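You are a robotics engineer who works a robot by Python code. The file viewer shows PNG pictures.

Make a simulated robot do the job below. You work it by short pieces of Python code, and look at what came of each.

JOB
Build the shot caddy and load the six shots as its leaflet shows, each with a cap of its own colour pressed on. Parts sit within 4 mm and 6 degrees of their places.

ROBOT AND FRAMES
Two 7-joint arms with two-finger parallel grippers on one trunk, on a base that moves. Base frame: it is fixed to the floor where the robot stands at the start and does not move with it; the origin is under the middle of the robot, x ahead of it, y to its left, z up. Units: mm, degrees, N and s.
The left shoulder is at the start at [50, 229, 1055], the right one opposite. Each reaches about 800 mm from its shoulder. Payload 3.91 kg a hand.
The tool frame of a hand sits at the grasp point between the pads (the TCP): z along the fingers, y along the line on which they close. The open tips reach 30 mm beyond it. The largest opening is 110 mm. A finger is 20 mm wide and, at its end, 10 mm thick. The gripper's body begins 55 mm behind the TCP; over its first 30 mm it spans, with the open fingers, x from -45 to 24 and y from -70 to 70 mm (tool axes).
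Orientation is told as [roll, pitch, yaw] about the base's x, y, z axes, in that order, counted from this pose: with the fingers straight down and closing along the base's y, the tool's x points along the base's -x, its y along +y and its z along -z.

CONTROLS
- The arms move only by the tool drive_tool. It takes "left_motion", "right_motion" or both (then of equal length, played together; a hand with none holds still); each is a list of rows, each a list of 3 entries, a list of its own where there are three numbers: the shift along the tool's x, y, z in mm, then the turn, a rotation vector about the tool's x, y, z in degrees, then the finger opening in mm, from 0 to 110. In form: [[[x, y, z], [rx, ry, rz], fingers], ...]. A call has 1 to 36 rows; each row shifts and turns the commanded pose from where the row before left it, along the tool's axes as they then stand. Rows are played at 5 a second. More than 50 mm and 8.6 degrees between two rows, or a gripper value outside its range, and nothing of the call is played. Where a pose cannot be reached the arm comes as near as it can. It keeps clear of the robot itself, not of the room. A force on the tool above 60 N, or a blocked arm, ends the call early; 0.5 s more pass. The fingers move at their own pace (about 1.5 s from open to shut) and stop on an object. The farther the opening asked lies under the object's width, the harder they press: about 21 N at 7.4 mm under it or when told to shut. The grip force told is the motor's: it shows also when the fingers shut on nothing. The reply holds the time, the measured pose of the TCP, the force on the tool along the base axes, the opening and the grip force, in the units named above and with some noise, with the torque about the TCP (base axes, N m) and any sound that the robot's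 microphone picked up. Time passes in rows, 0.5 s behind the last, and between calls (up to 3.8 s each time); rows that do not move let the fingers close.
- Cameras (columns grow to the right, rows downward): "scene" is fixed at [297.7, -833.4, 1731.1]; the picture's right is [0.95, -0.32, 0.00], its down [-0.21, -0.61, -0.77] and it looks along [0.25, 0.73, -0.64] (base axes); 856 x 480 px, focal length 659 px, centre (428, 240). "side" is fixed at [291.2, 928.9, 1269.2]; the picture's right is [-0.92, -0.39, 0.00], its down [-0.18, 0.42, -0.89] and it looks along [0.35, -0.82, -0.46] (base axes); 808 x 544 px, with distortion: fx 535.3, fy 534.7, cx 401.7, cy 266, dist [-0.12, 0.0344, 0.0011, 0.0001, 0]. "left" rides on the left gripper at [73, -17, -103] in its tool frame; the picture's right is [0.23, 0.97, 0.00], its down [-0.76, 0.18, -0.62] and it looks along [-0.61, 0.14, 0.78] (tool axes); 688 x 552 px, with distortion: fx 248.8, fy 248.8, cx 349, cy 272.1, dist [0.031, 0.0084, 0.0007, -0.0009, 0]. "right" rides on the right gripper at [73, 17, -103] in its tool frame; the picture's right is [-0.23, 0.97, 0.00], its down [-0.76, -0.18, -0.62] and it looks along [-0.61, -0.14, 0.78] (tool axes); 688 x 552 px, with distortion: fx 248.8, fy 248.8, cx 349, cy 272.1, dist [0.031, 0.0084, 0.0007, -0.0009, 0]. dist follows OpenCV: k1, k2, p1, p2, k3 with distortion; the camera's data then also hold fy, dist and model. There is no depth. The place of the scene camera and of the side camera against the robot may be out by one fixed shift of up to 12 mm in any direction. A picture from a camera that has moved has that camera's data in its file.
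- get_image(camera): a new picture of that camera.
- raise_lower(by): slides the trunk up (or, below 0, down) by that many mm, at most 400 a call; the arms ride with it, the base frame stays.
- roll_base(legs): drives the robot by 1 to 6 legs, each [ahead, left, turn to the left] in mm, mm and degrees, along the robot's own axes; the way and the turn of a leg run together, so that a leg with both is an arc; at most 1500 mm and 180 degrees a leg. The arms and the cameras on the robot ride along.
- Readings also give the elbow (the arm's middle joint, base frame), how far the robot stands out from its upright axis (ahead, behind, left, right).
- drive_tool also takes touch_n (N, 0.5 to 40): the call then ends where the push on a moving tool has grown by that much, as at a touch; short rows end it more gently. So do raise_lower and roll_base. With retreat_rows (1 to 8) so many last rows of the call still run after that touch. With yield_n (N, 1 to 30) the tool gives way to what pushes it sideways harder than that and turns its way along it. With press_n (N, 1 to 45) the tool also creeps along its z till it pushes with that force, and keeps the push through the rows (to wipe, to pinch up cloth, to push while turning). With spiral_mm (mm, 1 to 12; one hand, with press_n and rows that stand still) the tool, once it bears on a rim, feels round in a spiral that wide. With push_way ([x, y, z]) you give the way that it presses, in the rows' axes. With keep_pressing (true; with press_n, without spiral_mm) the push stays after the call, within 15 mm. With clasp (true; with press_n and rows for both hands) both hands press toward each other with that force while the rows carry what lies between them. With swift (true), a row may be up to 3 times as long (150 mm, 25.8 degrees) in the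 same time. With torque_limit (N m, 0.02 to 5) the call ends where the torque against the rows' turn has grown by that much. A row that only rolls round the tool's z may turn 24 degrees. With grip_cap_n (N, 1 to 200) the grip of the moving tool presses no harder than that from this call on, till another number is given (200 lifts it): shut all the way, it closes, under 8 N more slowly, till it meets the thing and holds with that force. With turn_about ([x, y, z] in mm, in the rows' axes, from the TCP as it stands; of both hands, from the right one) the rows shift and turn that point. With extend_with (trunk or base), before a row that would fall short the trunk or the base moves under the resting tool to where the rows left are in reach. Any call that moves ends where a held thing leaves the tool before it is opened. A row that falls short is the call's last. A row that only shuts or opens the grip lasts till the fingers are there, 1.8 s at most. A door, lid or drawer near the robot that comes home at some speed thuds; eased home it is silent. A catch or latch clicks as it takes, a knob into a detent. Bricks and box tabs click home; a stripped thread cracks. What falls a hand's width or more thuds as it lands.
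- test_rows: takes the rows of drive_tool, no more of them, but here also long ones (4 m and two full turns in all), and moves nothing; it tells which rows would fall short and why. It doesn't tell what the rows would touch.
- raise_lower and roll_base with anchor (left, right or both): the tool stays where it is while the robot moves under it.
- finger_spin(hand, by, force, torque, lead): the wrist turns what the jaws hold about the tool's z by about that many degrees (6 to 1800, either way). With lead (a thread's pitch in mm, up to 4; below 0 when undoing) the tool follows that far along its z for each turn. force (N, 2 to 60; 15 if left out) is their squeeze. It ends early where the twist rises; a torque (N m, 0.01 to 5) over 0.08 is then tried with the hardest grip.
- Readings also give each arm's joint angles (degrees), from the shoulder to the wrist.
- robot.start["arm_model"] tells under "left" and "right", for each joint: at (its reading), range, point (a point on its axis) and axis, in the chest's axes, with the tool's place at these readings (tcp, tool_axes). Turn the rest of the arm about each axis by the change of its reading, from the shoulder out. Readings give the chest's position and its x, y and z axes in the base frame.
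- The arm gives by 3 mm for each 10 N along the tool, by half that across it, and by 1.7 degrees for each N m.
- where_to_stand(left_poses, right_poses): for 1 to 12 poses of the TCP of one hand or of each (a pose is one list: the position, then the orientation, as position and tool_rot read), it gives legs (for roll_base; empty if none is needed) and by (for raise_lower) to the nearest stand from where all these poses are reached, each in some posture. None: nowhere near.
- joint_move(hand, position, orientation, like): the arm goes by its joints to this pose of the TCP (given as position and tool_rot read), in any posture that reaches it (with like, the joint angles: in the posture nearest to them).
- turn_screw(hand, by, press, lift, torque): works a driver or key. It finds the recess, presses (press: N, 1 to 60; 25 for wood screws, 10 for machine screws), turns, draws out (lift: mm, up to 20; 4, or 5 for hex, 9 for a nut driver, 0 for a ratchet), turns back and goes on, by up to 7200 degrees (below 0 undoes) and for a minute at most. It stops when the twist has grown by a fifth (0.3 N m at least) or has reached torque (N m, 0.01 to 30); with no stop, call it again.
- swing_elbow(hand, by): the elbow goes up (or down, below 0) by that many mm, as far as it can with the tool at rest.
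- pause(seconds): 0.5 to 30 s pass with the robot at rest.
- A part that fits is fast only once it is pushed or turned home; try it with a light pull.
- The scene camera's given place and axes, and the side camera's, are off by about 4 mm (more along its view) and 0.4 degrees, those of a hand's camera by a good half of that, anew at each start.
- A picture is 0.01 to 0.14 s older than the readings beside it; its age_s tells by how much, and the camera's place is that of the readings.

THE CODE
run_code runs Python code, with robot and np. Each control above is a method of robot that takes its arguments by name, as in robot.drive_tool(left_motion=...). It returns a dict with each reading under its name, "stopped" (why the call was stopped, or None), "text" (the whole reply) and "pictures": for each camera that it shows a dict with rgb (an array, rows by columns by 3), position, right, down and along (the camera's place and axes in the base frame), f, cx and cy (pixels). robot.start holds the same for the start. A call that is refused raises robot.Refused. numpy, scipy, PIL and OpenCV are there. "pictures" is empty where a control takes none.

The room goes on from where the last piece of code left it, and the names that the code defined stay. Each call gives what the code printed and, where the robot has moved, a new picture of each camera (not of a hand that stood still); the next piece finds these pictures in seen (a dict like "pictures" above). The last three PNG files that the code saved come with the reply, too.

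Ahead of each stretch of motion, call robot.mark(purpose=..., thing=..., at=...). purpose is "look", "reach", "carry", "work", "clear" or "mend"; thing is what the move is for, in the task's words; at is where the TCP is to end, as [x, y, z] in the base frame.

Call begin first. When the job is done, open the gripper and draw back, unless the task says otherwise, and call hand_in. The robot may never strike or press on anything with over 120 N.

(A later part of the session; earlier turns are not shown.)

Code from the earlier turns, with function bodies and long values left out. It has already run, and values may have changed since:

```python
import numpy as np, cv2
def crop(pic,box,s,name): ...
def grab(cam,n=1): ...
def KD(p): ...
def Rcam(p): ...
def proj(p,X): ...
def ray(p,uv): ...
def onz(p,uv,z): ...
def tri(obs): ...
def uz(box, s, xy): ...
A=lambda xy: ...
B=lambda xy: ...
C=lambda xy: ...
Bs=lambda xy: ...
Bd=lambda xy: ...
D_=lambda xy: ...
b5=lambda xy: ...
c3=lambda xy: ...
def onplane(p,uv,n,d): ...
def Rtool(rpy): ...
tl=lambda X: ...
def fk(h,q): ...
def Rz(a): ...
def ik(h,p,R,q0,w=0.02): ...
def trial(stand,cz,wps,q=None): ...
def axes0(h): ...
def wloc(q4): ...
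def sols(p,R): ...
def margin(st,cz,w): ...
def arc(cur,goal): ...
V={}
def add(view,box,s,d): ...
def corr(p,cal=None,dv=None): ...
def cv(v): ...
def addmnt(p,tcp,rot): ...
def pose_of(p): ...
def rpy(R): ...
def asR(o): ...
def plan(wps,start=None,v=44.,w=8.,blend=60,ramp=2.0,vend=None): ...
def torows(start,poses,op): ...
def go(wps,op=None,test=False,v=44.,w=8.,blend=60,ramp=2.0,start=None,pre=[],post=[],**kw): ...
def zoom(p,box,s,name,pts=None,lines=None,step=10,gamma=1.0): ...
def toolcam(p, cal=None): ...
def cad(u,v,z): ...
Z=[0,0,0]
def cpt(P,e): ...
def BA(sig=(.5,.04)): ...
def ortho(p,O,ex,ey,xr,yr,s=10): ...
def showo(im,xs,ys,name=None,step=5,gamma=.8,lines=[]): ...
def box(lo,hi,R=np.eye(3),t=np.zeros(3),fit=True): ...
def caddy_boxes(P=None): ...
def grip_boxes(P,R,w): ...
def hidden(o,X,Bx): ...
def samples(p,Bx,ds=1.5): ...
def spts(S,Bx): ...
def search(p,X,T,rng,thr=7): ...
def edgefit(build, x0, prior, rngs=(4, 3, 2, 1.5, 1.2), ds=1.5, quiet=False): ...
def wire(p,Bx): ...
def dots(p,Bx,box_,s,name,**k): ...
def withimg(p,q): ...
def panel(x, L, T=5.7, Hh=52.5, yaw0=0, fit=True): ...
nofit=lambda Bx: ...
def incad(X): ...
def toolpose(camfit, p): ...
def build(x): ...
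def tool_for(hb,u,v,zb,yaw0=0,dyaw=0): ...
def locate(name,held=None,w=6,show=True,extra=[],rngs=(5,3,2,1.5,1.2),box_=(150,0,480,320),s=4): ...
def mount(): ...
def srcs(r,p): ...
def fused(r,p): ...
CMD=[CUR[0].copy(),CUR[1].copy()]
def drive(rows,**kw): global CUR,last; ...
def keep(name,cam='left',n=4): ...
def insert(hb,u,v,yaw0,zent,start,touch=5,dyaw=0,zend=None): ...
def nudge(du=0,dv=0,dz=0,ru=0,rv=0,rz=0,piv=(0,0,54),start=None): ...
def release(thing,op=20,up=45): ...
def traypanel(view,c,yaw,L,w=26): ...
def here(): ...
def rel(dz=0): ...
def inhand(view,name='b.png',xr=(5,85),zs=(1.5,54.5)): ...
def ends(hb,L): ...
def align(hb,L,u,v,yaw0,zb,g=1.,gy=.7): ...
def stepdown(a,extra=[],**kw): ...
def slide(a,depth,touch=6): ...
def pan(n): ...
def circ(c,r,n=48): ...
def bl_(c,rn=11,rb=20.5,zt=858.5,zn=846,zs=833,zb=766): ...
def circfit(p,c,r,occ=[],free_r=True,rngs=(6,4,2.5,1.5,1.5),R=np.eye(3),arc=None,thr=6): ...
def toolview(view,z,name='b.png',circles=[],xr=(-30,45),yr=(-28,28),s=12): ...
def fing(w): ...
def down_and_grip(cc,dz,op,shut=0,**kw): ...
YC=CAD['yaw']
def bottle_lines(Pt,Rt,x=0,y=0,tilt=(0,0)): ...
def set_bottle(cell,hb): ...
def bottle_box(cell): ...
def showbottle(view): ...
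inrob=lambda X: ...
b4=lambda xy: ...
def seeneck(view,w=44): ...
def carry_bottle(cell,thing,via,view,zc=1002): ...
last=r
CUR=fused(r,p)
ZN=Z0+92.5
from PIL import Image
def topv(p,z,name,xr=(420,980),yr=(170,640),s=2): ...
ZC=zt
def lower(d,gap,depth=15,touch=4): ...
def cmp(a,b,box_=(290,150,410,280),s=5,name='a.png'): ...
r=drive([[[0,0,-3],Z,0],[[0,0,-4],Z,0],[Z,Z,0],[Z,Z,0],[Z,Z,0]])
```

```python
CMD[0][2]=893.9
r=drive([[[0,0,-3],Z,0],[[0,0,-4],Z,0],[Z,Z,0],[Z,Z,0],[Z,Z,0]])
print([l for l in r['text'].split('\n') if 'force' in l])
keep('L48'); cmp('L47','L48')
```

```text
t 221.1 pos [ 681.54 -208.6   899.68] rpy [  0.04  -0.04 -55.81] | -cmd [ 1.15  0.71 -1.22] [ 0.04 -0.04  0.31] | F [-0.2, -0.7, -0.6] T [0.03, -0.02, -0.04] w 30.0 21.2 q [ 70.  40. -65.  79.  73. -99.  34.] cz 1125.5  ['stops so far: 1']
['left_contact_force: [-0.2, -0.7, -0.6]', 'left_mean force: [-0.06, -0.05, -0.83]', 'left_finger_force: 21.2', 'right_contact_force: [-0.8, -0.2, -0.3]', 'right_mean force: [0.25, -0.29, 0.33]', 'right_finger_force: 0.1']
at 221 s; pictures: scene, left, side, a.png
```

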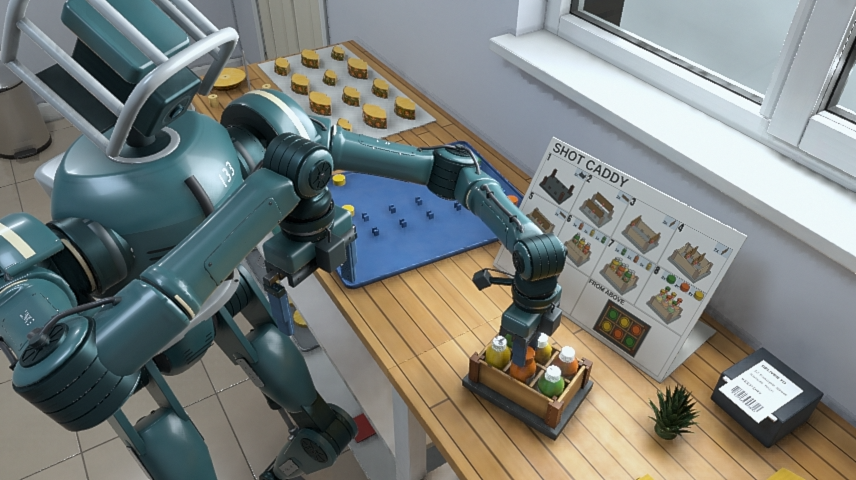

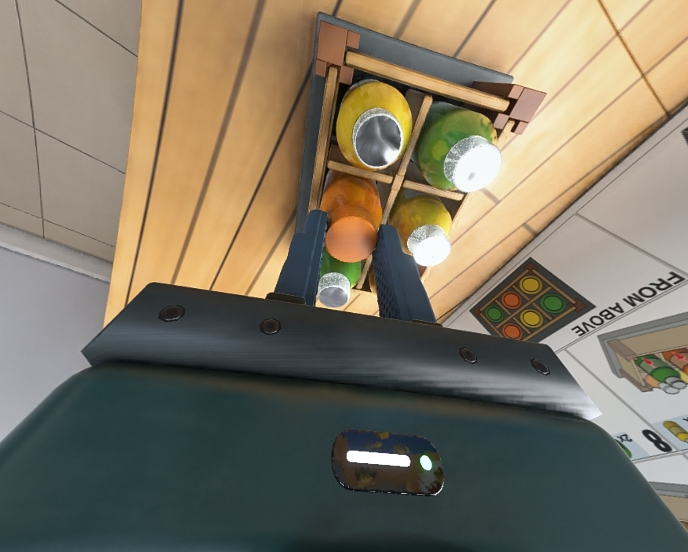

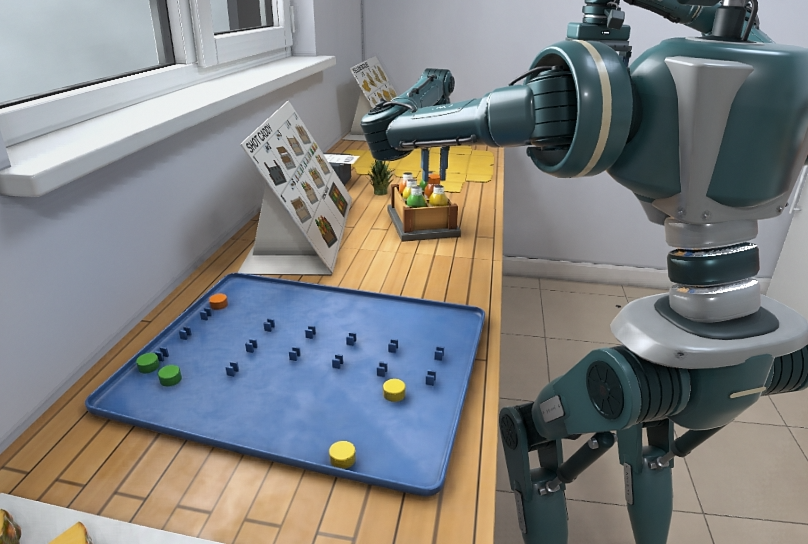

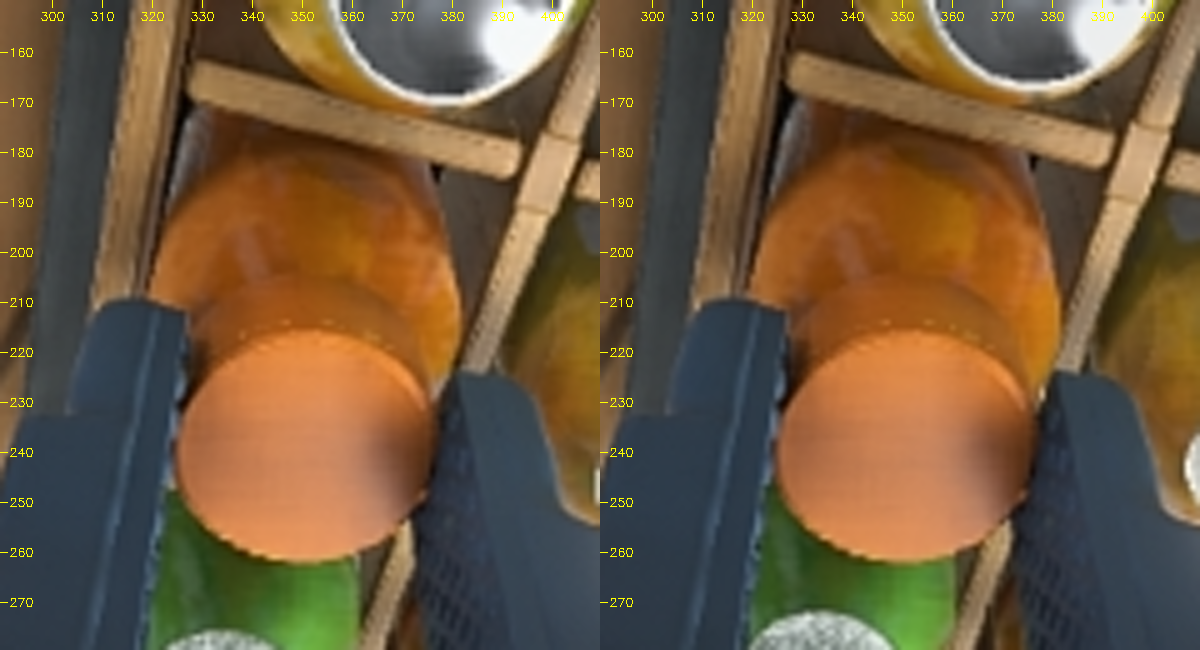

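```python
base=[(rel(45),None,25),([660,-70,945],-50,150)]
for nm,w in [('Y2',[([650,170,895],-35,150),([540,385,840],-20,25),([518,397,827],-20)]),
             ('Y2lo',[([650,170,895],-35,150),([540,385,835],-20,25),([518,397,801],-20)]),
             ('Y1',[([660,200,895],-60,150),([560,500,840],-80,25),([528,527,827],-80)]),
             ('Y1lo',[([660,200,895],-60,150),([560,500,840],-80,25),([528,527,801],-80)]),
             ('G1',[([660,200,895],-35,150),([810,480,845],-10,25),([828,499,827],-10)]),
             ('G1lo',[([660,200,895],-35,150),([810,480,845],-10,25),([828,499,801],-10)]),
             ('O2',[([660,230,895],-35,100),([880,305,835],-45,25),([898,305,820],-45)]),
             ('G2',[([660,200,895],-35,150),([860,480,830],-45,25),([880,491,803],-45)])]:
    print(nm); go(base+w,op=44,test=True)
for nm,p in [('Y2',[518,399]),('Y1',[528,530]),('O1',[588,424])]:
    print(nm,[margin([155,84,-54.7],1123,p+[z]) for z in (801,815,827)])
```

```text
Y2
18 every row is in reach
Y2lo
19 every row is in reach
Y1
21 every row is in reach
Y1lo
21 every row is in reach
G1
21 every row is in reach
G1lo
21 every row is in reach
O2
19 every row is in reach
G2
21 every row is in reach
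Y2 [(np.float64(18.583844061816308), np.float64(298.391427409382)), (np.float64(14.634419420069719), np.float64(292.46785114164)), (np.float64(11.18475924499694), np.float64(287.83579338124105))]
Y1 [(np.float64(9.83770334747146), np.float64(409.6263869024388)), (np.float64(11.034148224129808), np.float64(405.3316874446735)), (np.float64(11.98446370725668), np.float64(402.00221000231636))]
O1 [(np.float64(20.058912648370608), np.float64(355.4517458372702)), (np.float64(16.890504479711183), np.float64(350.4938567489641)), (np.float64(14.173117336816233), np.float64(346.638058526128))]
at 221 s; pictures: scene, side
```

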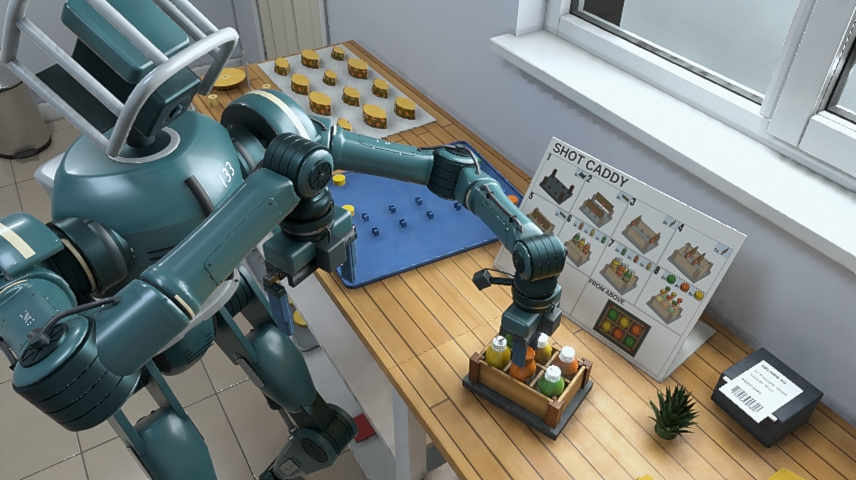

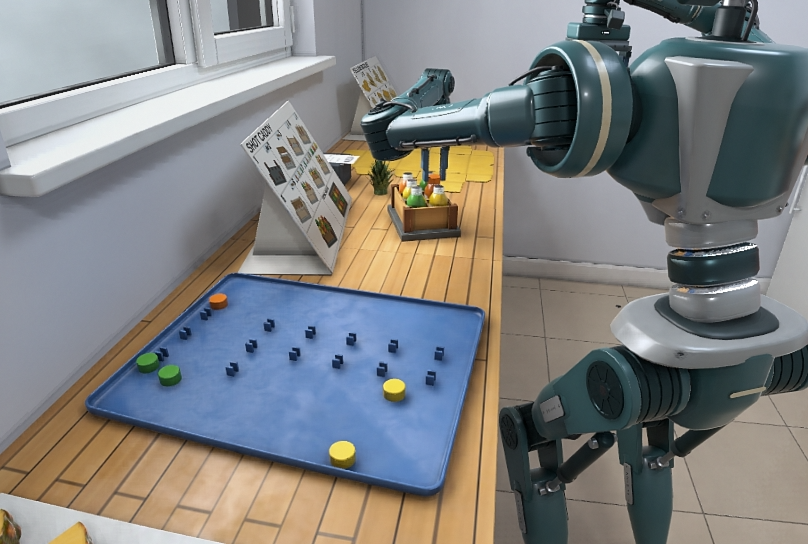

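```python
def setdown(thing,d):
    robot.mark(purpose='work',thing=thing,at=list(rel(-d)))
    return drive([[[0,0,d*.6],Z,0],[[0,0,d*.4],Z,0],[Z,Z,0]])
def letgo(thing,op=40,up=36):
    robot.mark(purpose='clear',thing=thing,at=list(rel(up)))
    return go([(rel(up),None)],pre=[[Z,Z,op]],op=op,ramp=1,v=30)
def seecap(name,w):
    keep(name); zt=CUR[0][2]-781.5
    cc,r_=circfit(toolcam(V[name]),[0,0,zt],14.35,fing(w)); toolview(name,zt,circles=[(cc[0],cc[1],r_)]); print(CUR[0]+CUR[1]@cc); return cc
setdown('orange cap',6.3)
letgo('orange cap')
keep('L49')
robot.mark(purpose='reach',thing='yellow cap',at=[518,397,801])
r=go([([662,-70,938],-50,150),([650,170,895],-35,150),([535,388,842],-20,25),([518,397,827],-20)],op=44,post=[[Z,Z,44]])
cc=seecap('L50',44)
zoom(V['L49'],(280,90,480,290),5,'a.png')
```

```text
t 222.0 pos [ 680.89 -208.6   895.01] rpy [  0.02  -0.13 -55.87] | -cmd [0.5  0.71 0.41] [ 0.02 -0.13  0.25] | F [-0.5, 0.6, 1.4] T [-0.01, -0.02, -0.01] w 30.0 21.2 q [ 70.  40. -65.  79.  72. -98.  34.] cz 1125.5  ['stops so far: 1']
t 223.5 pos [ 681.2  -207.67  929.32] rpy [ -0.    -0.16 -56.33] | -cmd [ 0.81  1.64 -1.28] [-0.   -0.16 -0.21] | F [-0.5, 0.1, -0.8] T [0.02, 0.01, -0.01] w 39.6 0.1 q [  73.   40.  -63.   80.   74. -102.   34.] cz 1125.5  ['stops so far: 1']
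t 227.6 pos [517.78 397.52 826.08] rpy [ -0.18   0.01 -19.98] | -cmd [-0.23  0.52 -0.93] [-0.18  0.01  0.02] | F [-0.2, 1.4, 0.2] T [-0.03, 0.0, 0.03] w 44.1 0.1 q [  35.  141. -123.  132.   86.  -12.   12.] cz 1125.8  ['stops so far: 1']
circle [-0.33  0.52 44.58] r 14.75 n 90 med 0.136
[518.22 397.76 781.5 ]
at 228 s; pictures: scene, left, side, b.png, a.png
```

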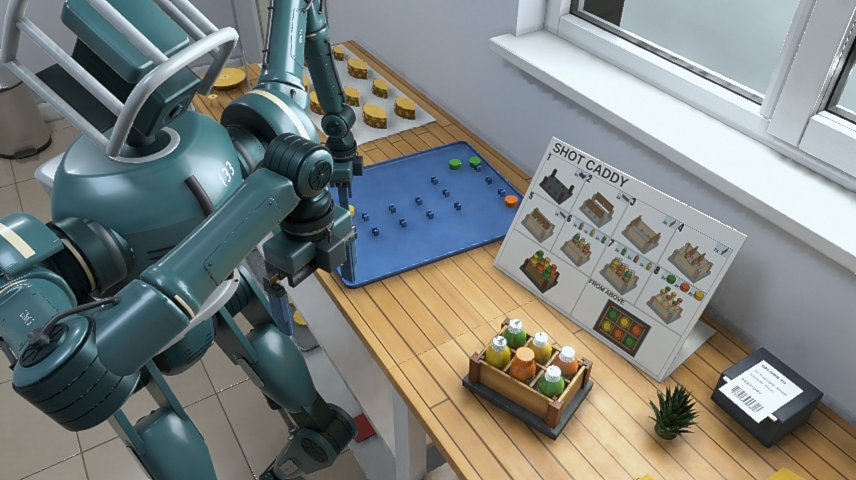

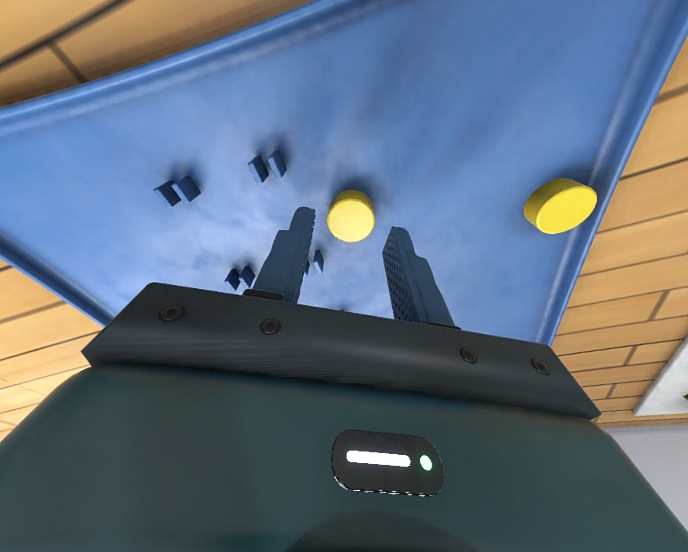

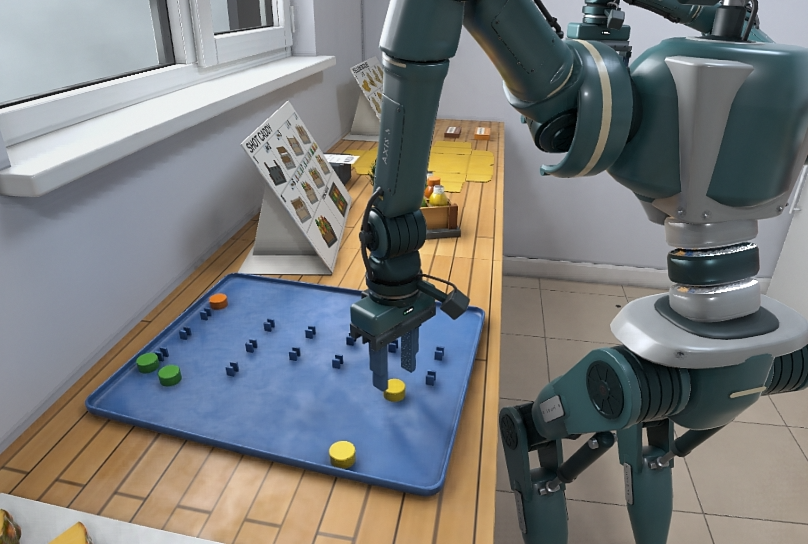

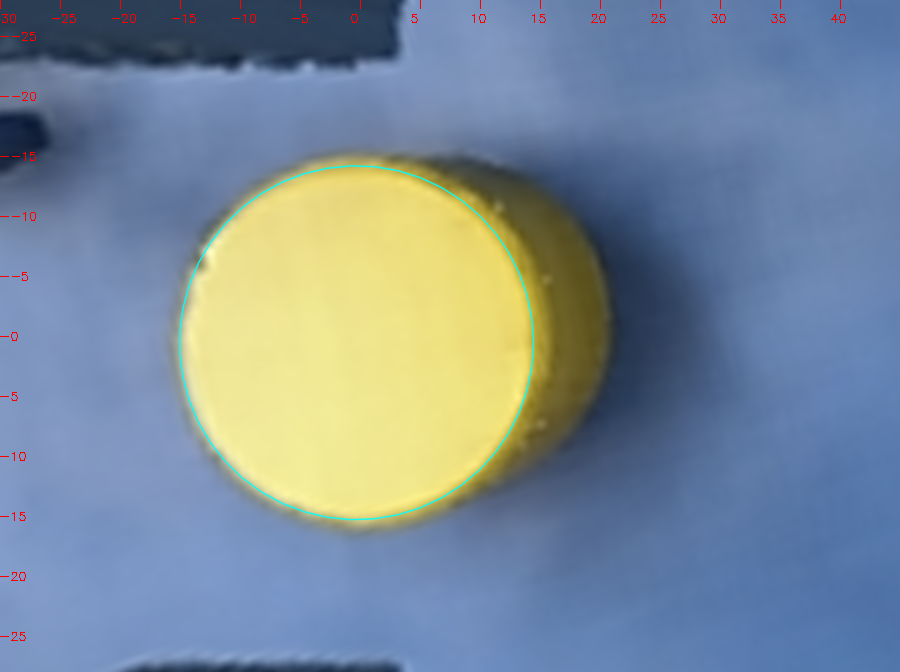

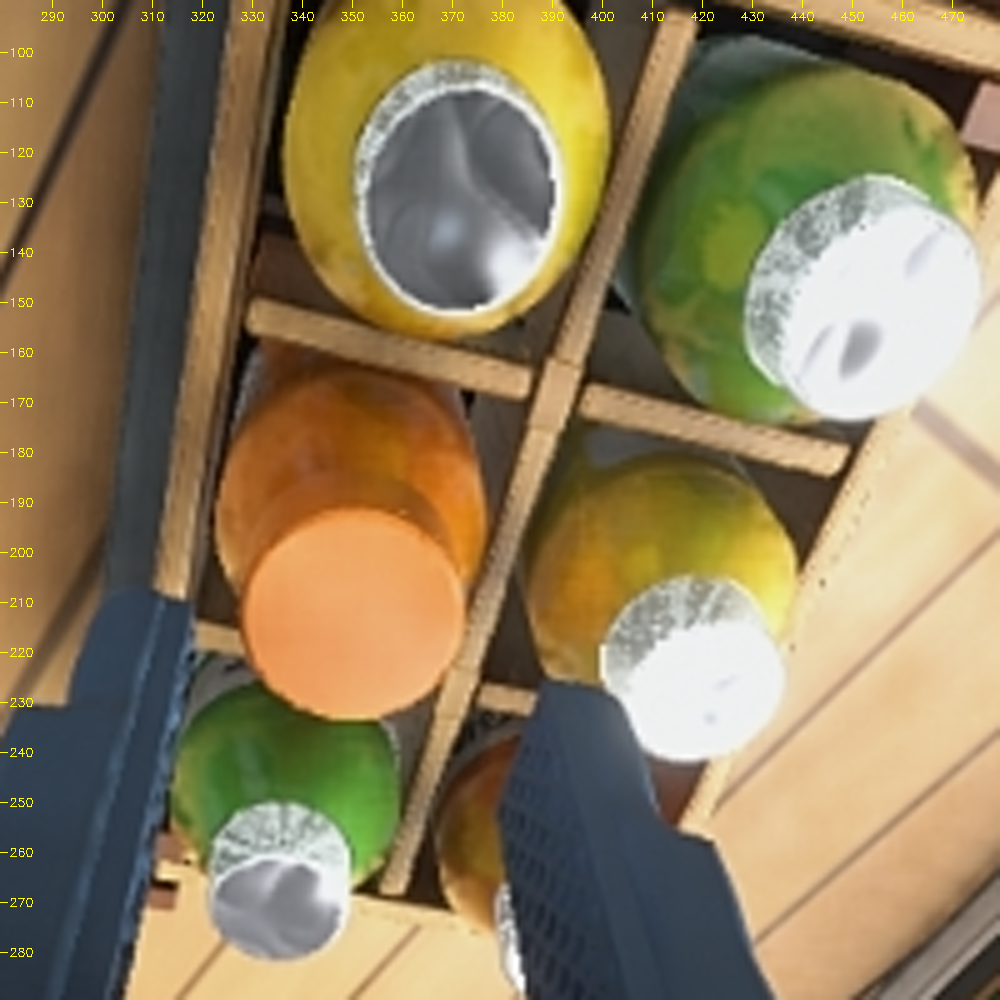

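```python
def gripcap(cc,dz,op,name):
    global ZC,CH
    r=down_and_grip(cc,dz,op)
    keep(name); ZC=CUR[0][2]-781.5
    CH,r_=circfit(toolcam(V[name]),[0,0,ZC],14.4,fing(30.5))
    assert 28.5<r['left_gripper_width']<31.5
    return r
def seeneck2(name,guess=(0,0)):
    c,Pt,Rt=locate(name,held=([-15.5,-15.5,19.5],[15.5,15.5,36]),w=30,show=False)
    tc=toolcam(V[name]); zt=CUR[0][2]-871.5; print('zt',zt,Pt[2]-ZN); zt=(zt+Pt[2]-ZN)/2
    b=circfit(tc,[guess[0]+.4,guess[1],zt+13.5],11.65,[],arc=(-90,60),free_r=False,rngs=(3,2,1.5,1))
    a=circfit(tc,[b[0][0]-.4,b[0][1],zt],10.41,[],free_r=False,arc=(-115,85),rngs=(1.5,1))
    toolview(name,zt,xr=(-20,30),yr=(-22,22),s=16,circles=[(a[0][0],a[0][1],a[1]),(b[0][0]-.4,b[0][1],11.5)])
    return a[0],b[0]-[.4,0,13.5],zt
gripcap(cc,25,44,'L51')
tg=cad(-0.4,24.5,0); tg[2]=946
robot.mark(purpose='carry',thing='yellow cap',at=[tg[0],tg[1],894])
r=go([(rel(30)+[4,-2,0],None,20),([650,170,912],-35,150),([680,-70,962],-54,120),(tg,YC)],op=0,post=[[Z,Z,0]]*2)
na,nb,zt=seeneck2('L52'); print(na,nb,CH)
```

```text
t 229.3 pos [518.76 398.44 800.43] rpy [ -0.04  -0.01 -19.8 ] | -cmd [ 0.27  1.07 -1.58] [-0.04 -0.01  0.2 ] | F [0.3, 0.1, 0.6] T [-0.04, 0.02, -0.02] w 30.2 21.4 q [  41.  138. -127.  129.   72.  -13.   26.] cz 1125.7  ['stops so far: 1']
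circle [ 1.43  0.15 18.93] r 14.44 n 86 med 0.124
t 233.4 pos [ 725.18 -180.2   944.64] rpy [ -0.16   0.03 -56.13] | -cmd [ 0.55  0.2  -1.36] [-0.16  0.03 -0.01] | F [0.9, 0.0, 0.5] T [0.02, 0.0, -0.02] w 30.2 21.1 q [-60. 144.  37.  77. 124. -66.  20.] cz 1125.7  ['stops so far: 1']
edges [406] med px 0.236 x [ 1.13  1.11  0.89 -0.17  0.01 -0.01]
tool in caddy [  0.58  26.41 944.41] [-0.21  0.2  -0.02]
zt 73.13799583043601 73.88627393461559
circle [ 0.3   0.15 87.01] r 11.65 n 60 med 0.15200000000000002
circle [-0.08  0.23 73.51] r 10.41 n 46 med 0.32000000000000006
[-0.08  0.23 73.51] [-0.1   0.15 73.51] [ 1.43  0.15 18.93]
at 233 s; pictures: scene, left, side, b.png
```

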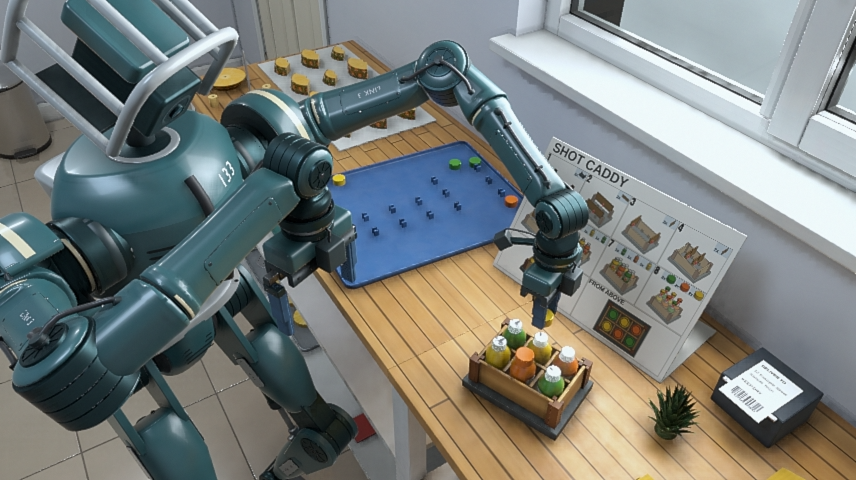

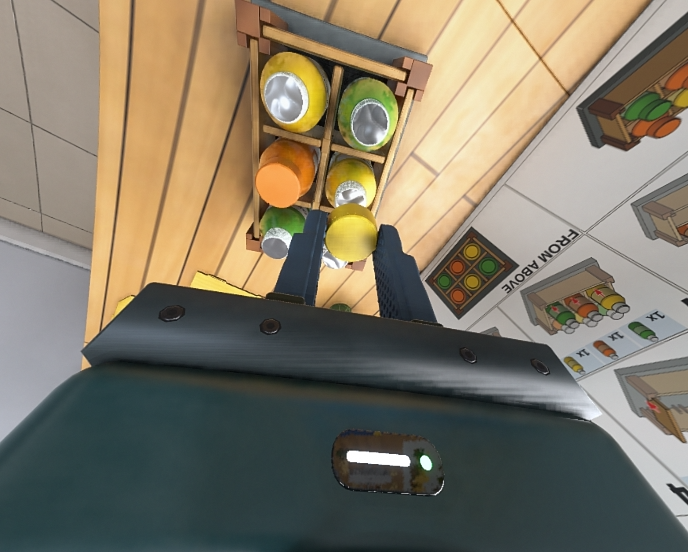

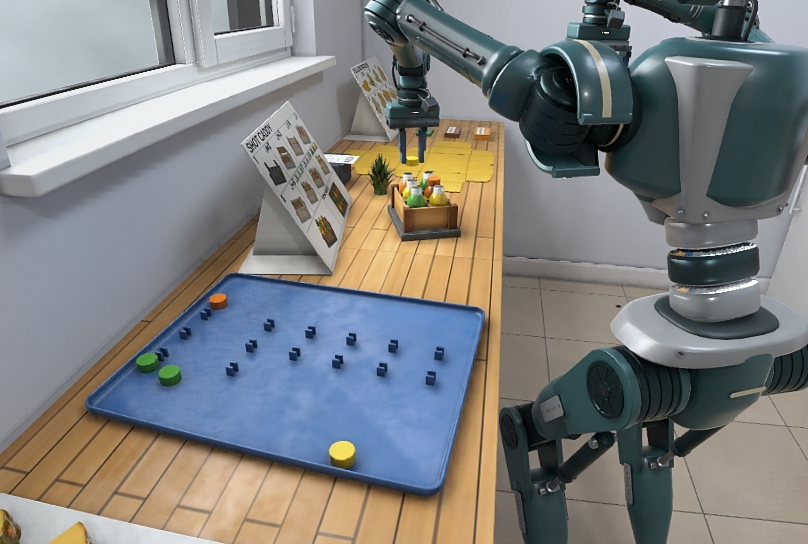

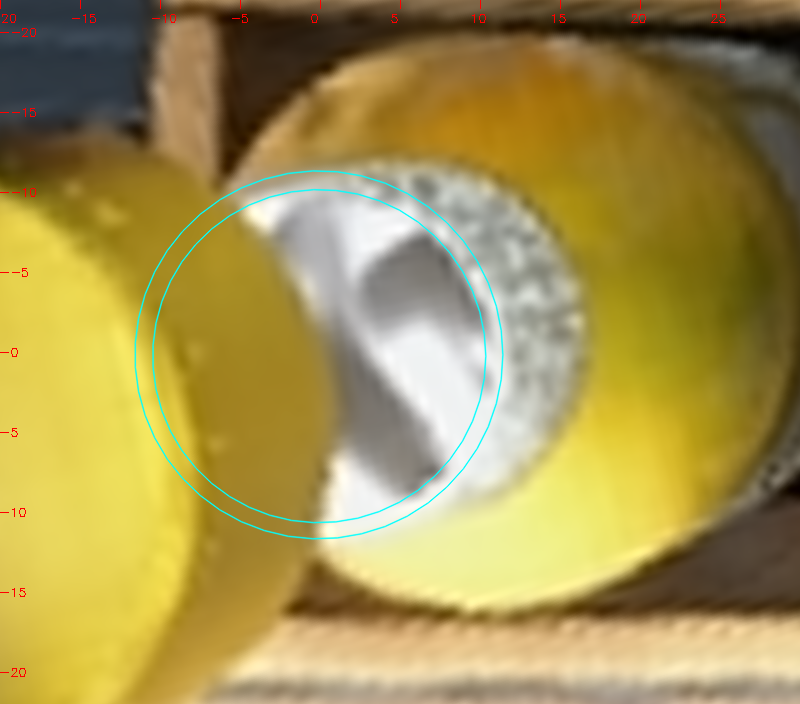

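```python
print(last['left_elbow'])
def lower(d,gap,depth=15,touch=5):
    n=int(np.ceil((gap-4)/5)); rows=[[[d[0]/4*(i<4),d[1]/4*(i<4),(gap-4)/n],Z,0] for i in range(n)]
    m=int(np.ceil((depth+4)/2.5)); rows+=[[[0,0,(depth+4)/m],Z,0] for i in range(m)]
    rows=[[[float(a) for a in p],q,o] for p,q,o in rows]
    t=robot.test_rows(left_motion=rows)['text']; assert t.startswith('every row is in reach'),t
    return drive(rows,touch_n=touch)
r=lower([-1.4,0.05],39.1)
keep('L53'); zoom(V['L53'],(280,140,420,280),7,'a.png')
if 'snap' in r['text']:
    robot.mark(purpose='work',thing='yellow cap',at=list(rel(-1)))
    r=drive([[Z,Z,0]]*4,press_n=12)
    keep('L54'); cmp('L53','L54')
```

```text
[644.1, 88.3, 1243.3]
t 237.3 pos [ 726.63 -180.93  894.13] rpy [ -0.16  -0.04 -56.09] | -cmd [1.18 0.61 0.  ] [-0.16 -0.04  0.03] | F [-1.4, 0.0, 1.0] T [-0.02, -0.01, 0.02] w 30.2 21.1 q [-66. 145.  37.  76. 123. -61.  21.] cz 1125.6 STOP stopped in row 16 (left hand): the force on the tool changed by as muc ['heard: snap', 'stops so far: 1']
t 238.3 pos [ 726.15 -181.83  893.64] rpy [ -0.1   -0.2  -56.19] | -cmd [ 0.7  -0.29  0.  ] [-0.1  -0.2  -0.07] | F [0.0, 2.2, 13.6] T [0.1, 0.03, -0.01] w 30.2 20.8 q [-66. 145.  37.  76. 123. -61.  21.] cz 1124.9  ['stops so far: 1']
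at 238 s; pictures: scene, left, side, a.png
```

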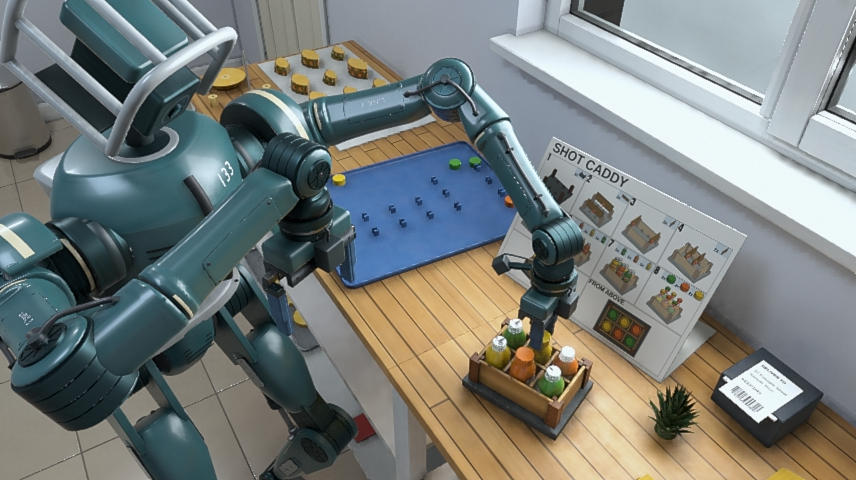

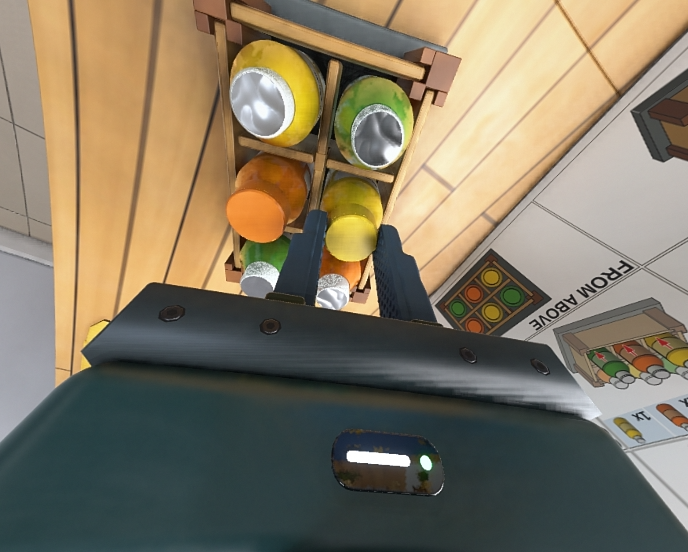

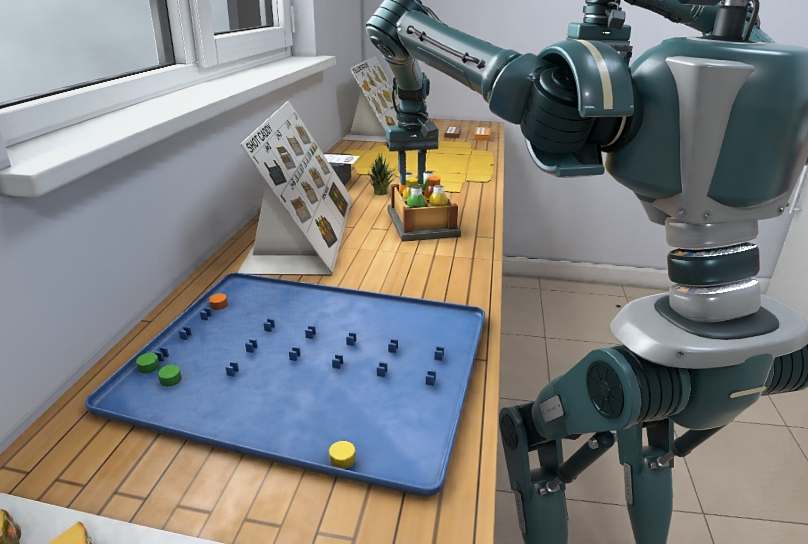

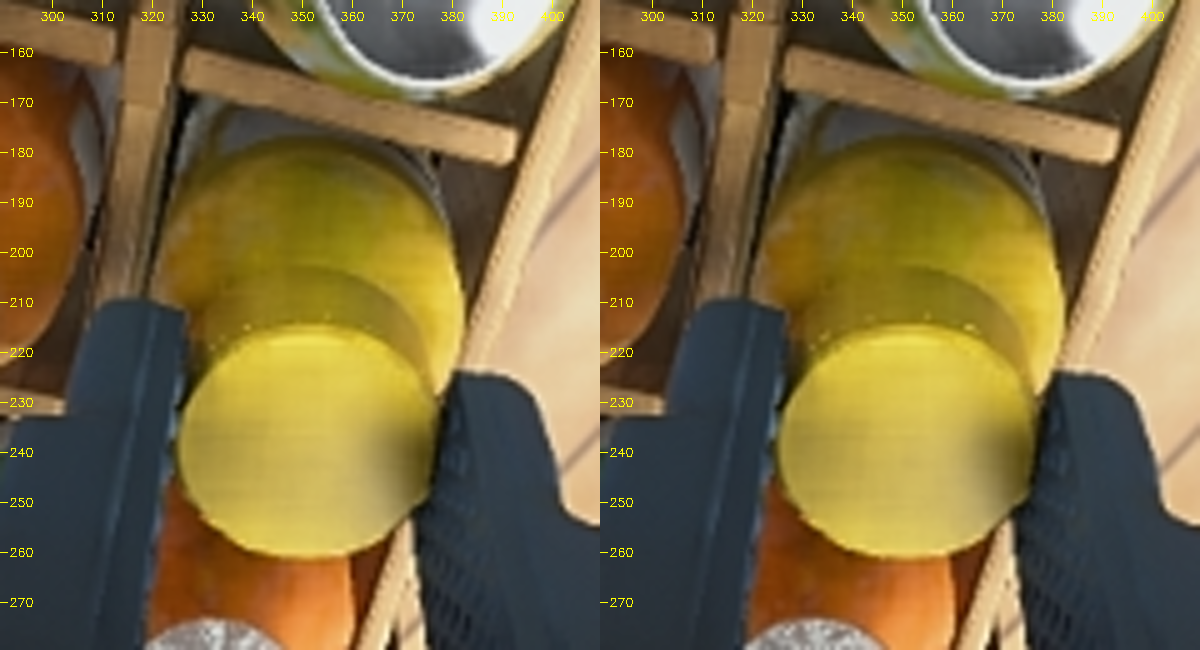

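```python
def pull(thing,name,prev):
    global ZSEAT
    ZSEAT=CUR[0][2]; deep=0.5*last['left_contact_force'][2]; CMD[0][2]=ZSEAT-deep; up=deep+5.5
    robot.mark(purpose='work',thing=thing,at=list(rel(up)))
    r=drive([[[0,0,-up*.5],Z,0],[[0,0,-up*.35],Z,0],[[0,0,-up*.15],Z,0],[Z,Z,0],[Z,Z,0],[Z,Z,0]])
    print([l for l in r['text'].split('\n') if 'left_mean' in l],'rose',CUR[0][2]-ZSEAT)
    keep(name); cmp(prev,name)
pull('yellow cap','L55','L54')
base=[(rel(36),None,25),([670,-60,938],-58,150)]
for nm,w in [('Y1',[([660,200,895],-65,150),([555,505,840],-80,25),([528,527,827],-80)]),
             ('Y1lo',[([660,200,895],-65,150),([555,505,840],-80,25),([528,527,801],-80)]),
             ('G1lo',[([660,200,895],-35,150),([810,480,845],-10,25),([828,499,801],-10)]),
             ('O2',[([660,230,895],-35,100),([880,305,835],-45,25),([898,305,801],-45)])]:
    print(nm); go(base+w,op=44,test=True)
```

```text
t 239.6 pos [ 725.26 -180.79  899.66] rpy [ -0.23   0.08 -56.13] | -cmd [-0.19  0.75  0.53] [-0.23  0.08 -0.01] | F [-0.7, 0.1, -0.9] T [0.01, 0.0, 0.03] w 30.2 21.4 q [-65. 145.  37.  76. 123. -61.  21.] cz 1126.0  ['stops so far: 1']
['left_mean force: [0.24, -0.07, -0.97]'] rose 6.027037785058383
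Y1
20 every row is in reach
Y1lo
21 every row is in reach
G1lo
20 every row is in reach
O2
18 every row is in reach
at 240 s; pictures: scene, left, side, a.png
```

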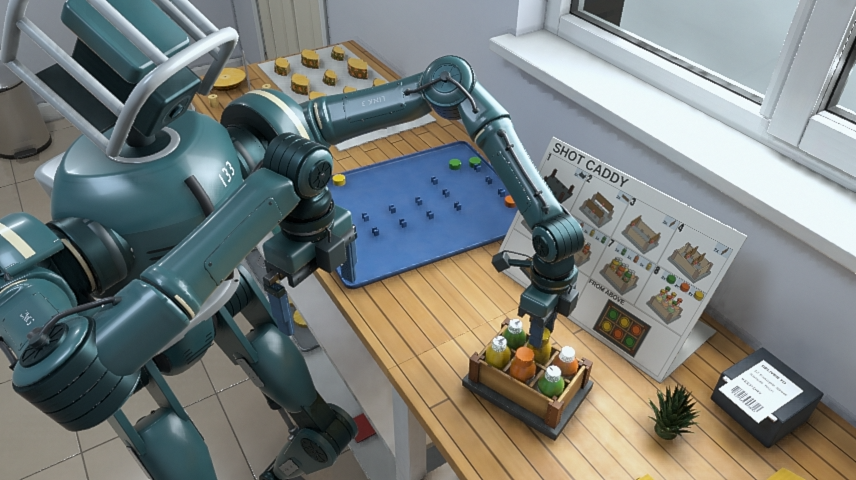

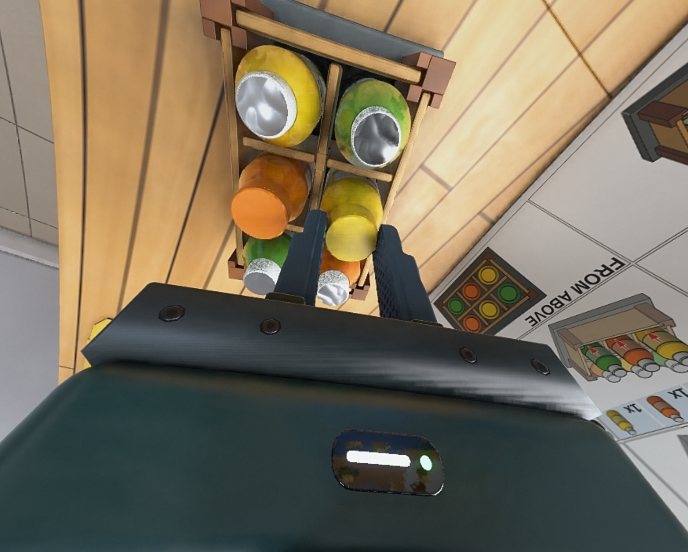

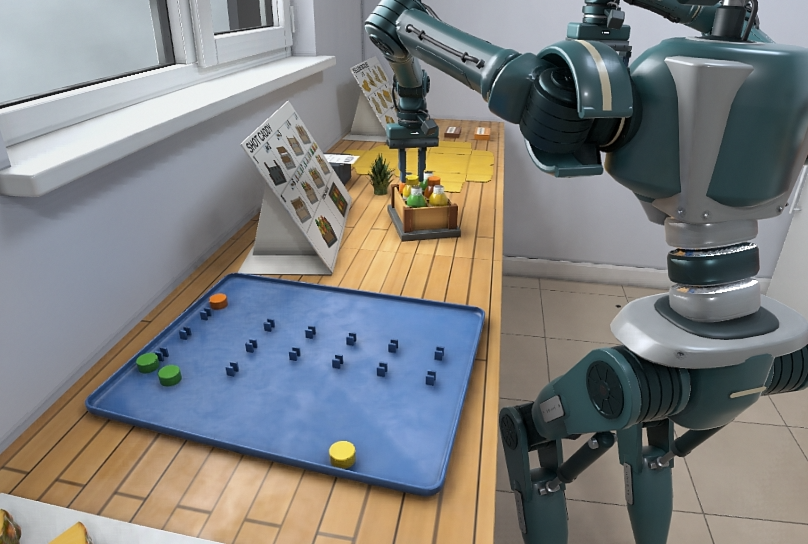

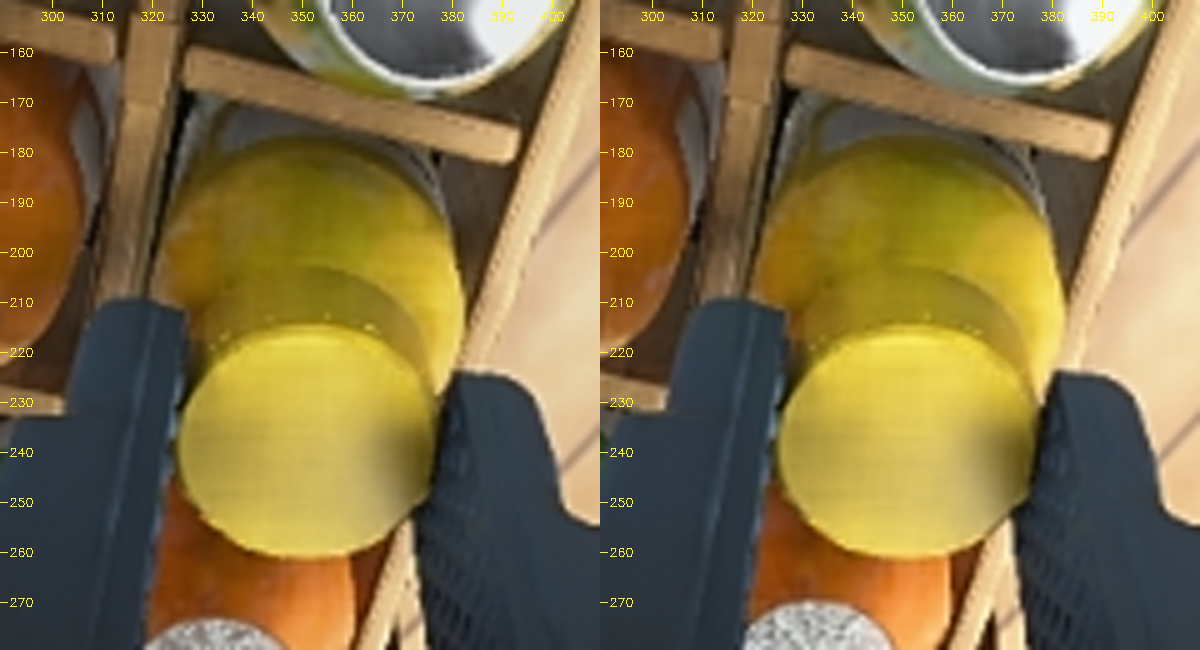

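```python
setdown('yellow cap',6.0)
letgo('yellow cap')
keep('L56')
robot.mark(purpose='reach',thing='yellow cap',at=[528,528,801])
r=go([([672,-55,936],-58,150),([665,200,895],-65,150),([550,508,840],-82,25),([528,528,827],-82)],op=44,post=[[Z,Z,44]])
cc=seecap('L57',44)
```

```text
t 240.4 pos [ 725.83 -182.2   894.5 ] rpy [ -0.1    0.06 -56.13] | -cmd [ 0.38 -0.67  1.37] [-0.1   0.06 -0.01] | F [-0.2, -0.3, 0.4] T [0.06, 0.01, -0.02] w 30.2 20.7 q [-66. 145.  37.  76. 123. -61.  21.] cz 1126.0  ['stops so far: 1']
t 241.9 pos [ 726.09 -180.85  930.56] rpy [ -0.14   0.06 -56.17] | -cmd [0.64 0.69 1.42] [-0.14  0.06 -0.05] | F [1.1, 0.0, -0.1] T [-0.03, -0.02, -0.05] w 40.1 0.1 q [-61. 144.  38.  77. 124. -65.  21.] cz 1126.0  ['stops so far: 1']
t 246.5 pos [525.77 527.17 826.89] rpy [ -0.04  -0.34 -82.04] | -cmd [-2.22 -0.82 -0.11] [-0.04 -0.34 -0.04] | F [-0.9, 0.2, -0.9] T [0.0, 0.01, 0.0] w 44.1 0.1 q [  50.  147. -132.  106.  133.  -27. -110.] cz 1126.2  ['stops so far: 1']
circle [ 1.45  1.54 45.39] r 15.21 n 90 med 0.10400000000000001
[527.1  528.55 781.49]
at 247 s; pictures: scene, left, side, b.png
```

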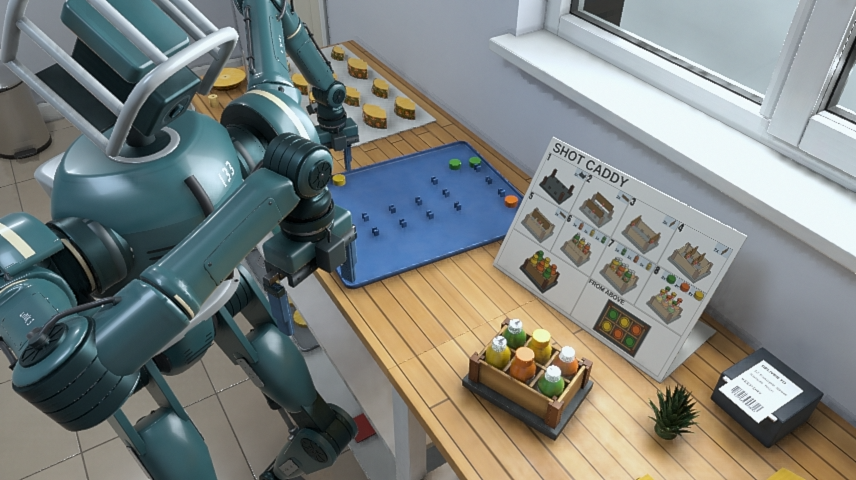

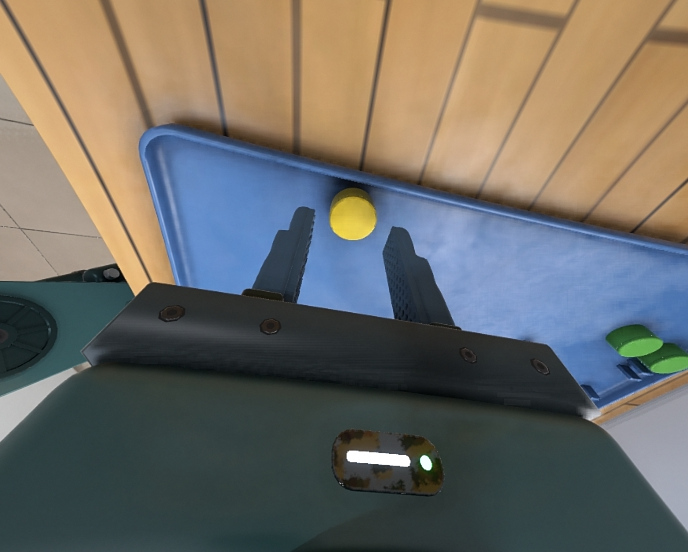

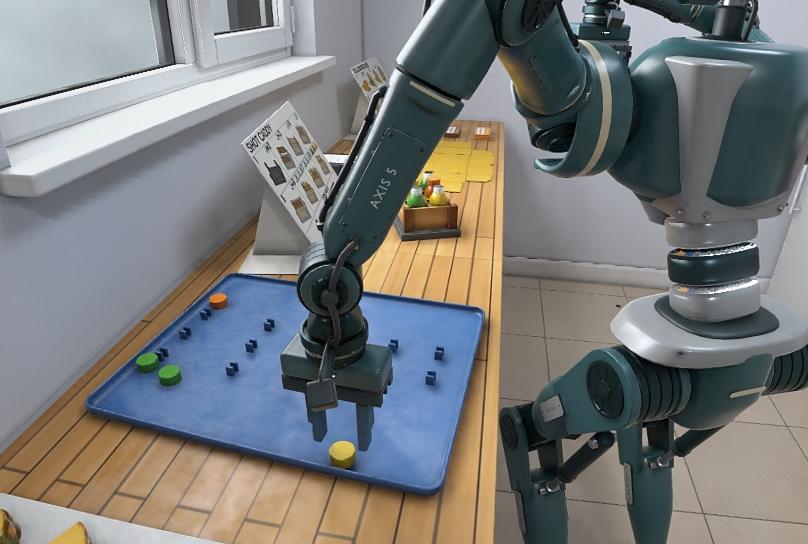

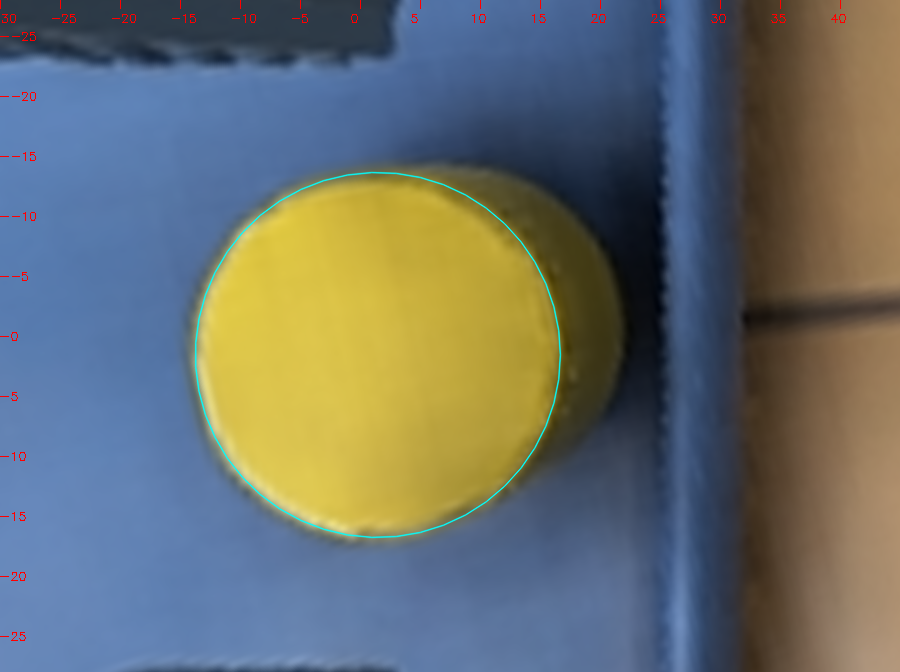

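```python
gripcap([1.1,1.3],25.5,44,'L58')
tg=cad(-51.9,-26.6,0); tg[2]=945
robot.mark(purpose='carry',thing='yellow cap',at=[tg[0],tg[1],894])
r=go([(rel(28)+[4,-4,0],None,20),([720,290,885],-66,150),([690,-20,962],-57,120),(tg,YC)],op=0,post=[[Z,Z,0]]*2)
na,nb,zt=seeneck2('L59'); print(na,nb,CH)
toolview('L58',ZC,'a.png',circles=[(CH[0],CH[1],14.4)])
```

```text
t 248.2 pos [528.28 528.53 802.34] rpy [  0.02  -0.12 -82.08] | -cmd [-0.84 -0.74  0.84] [ 0.02 -0.12 -0.08] | F [0.3, 0.1, 0.5] T [-0.01, 0.02, 0.01] w 30.0 20.9 q [  54.  144. -136.  103.  131.  -25. -109.] cz 1126.2  ['stops so far: 1']
circle [ 0.21  0.08 20.84] r 15.34 n 71 med 0.096
t 252.7 pos [ 653.86 -165.18  945.35] rpy [ -0.12  -0.01 -56.25] | -cmd [0.37 0.95 0.35] [-0.12 -0.01 -0.12] | F [-0.1, -0.4, -0.2] T [0.0, 0.01, -0.04] w 30.0 20.8 q [-53. 143.  36.  94. 120. -62.  34.] cz 1125.0  ['stops so far: 1']
edges [498] med px 0.22400000000000003 x [ 0.05 -0.13  0.71  0.01 -0.17 -0.09]
tool in caddy [-52.23 -25.26 944.73] [ 0.07  0.03 -0.09]
zt 73.84839668692712 74.207682819139
circle [ 0.07  0.48 87.53] r 11.65 n 60 med 0.272
circle [-0.75  0.33 74.03] r 10.41 n 51 med 0.21200000000000002
[-0.75  0.33 74.03] [-0.33  0.48 74.03] [ 0.21  0.08 20.84]
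at 253 s; pictures: scene, left, side, b.png, a.png
```

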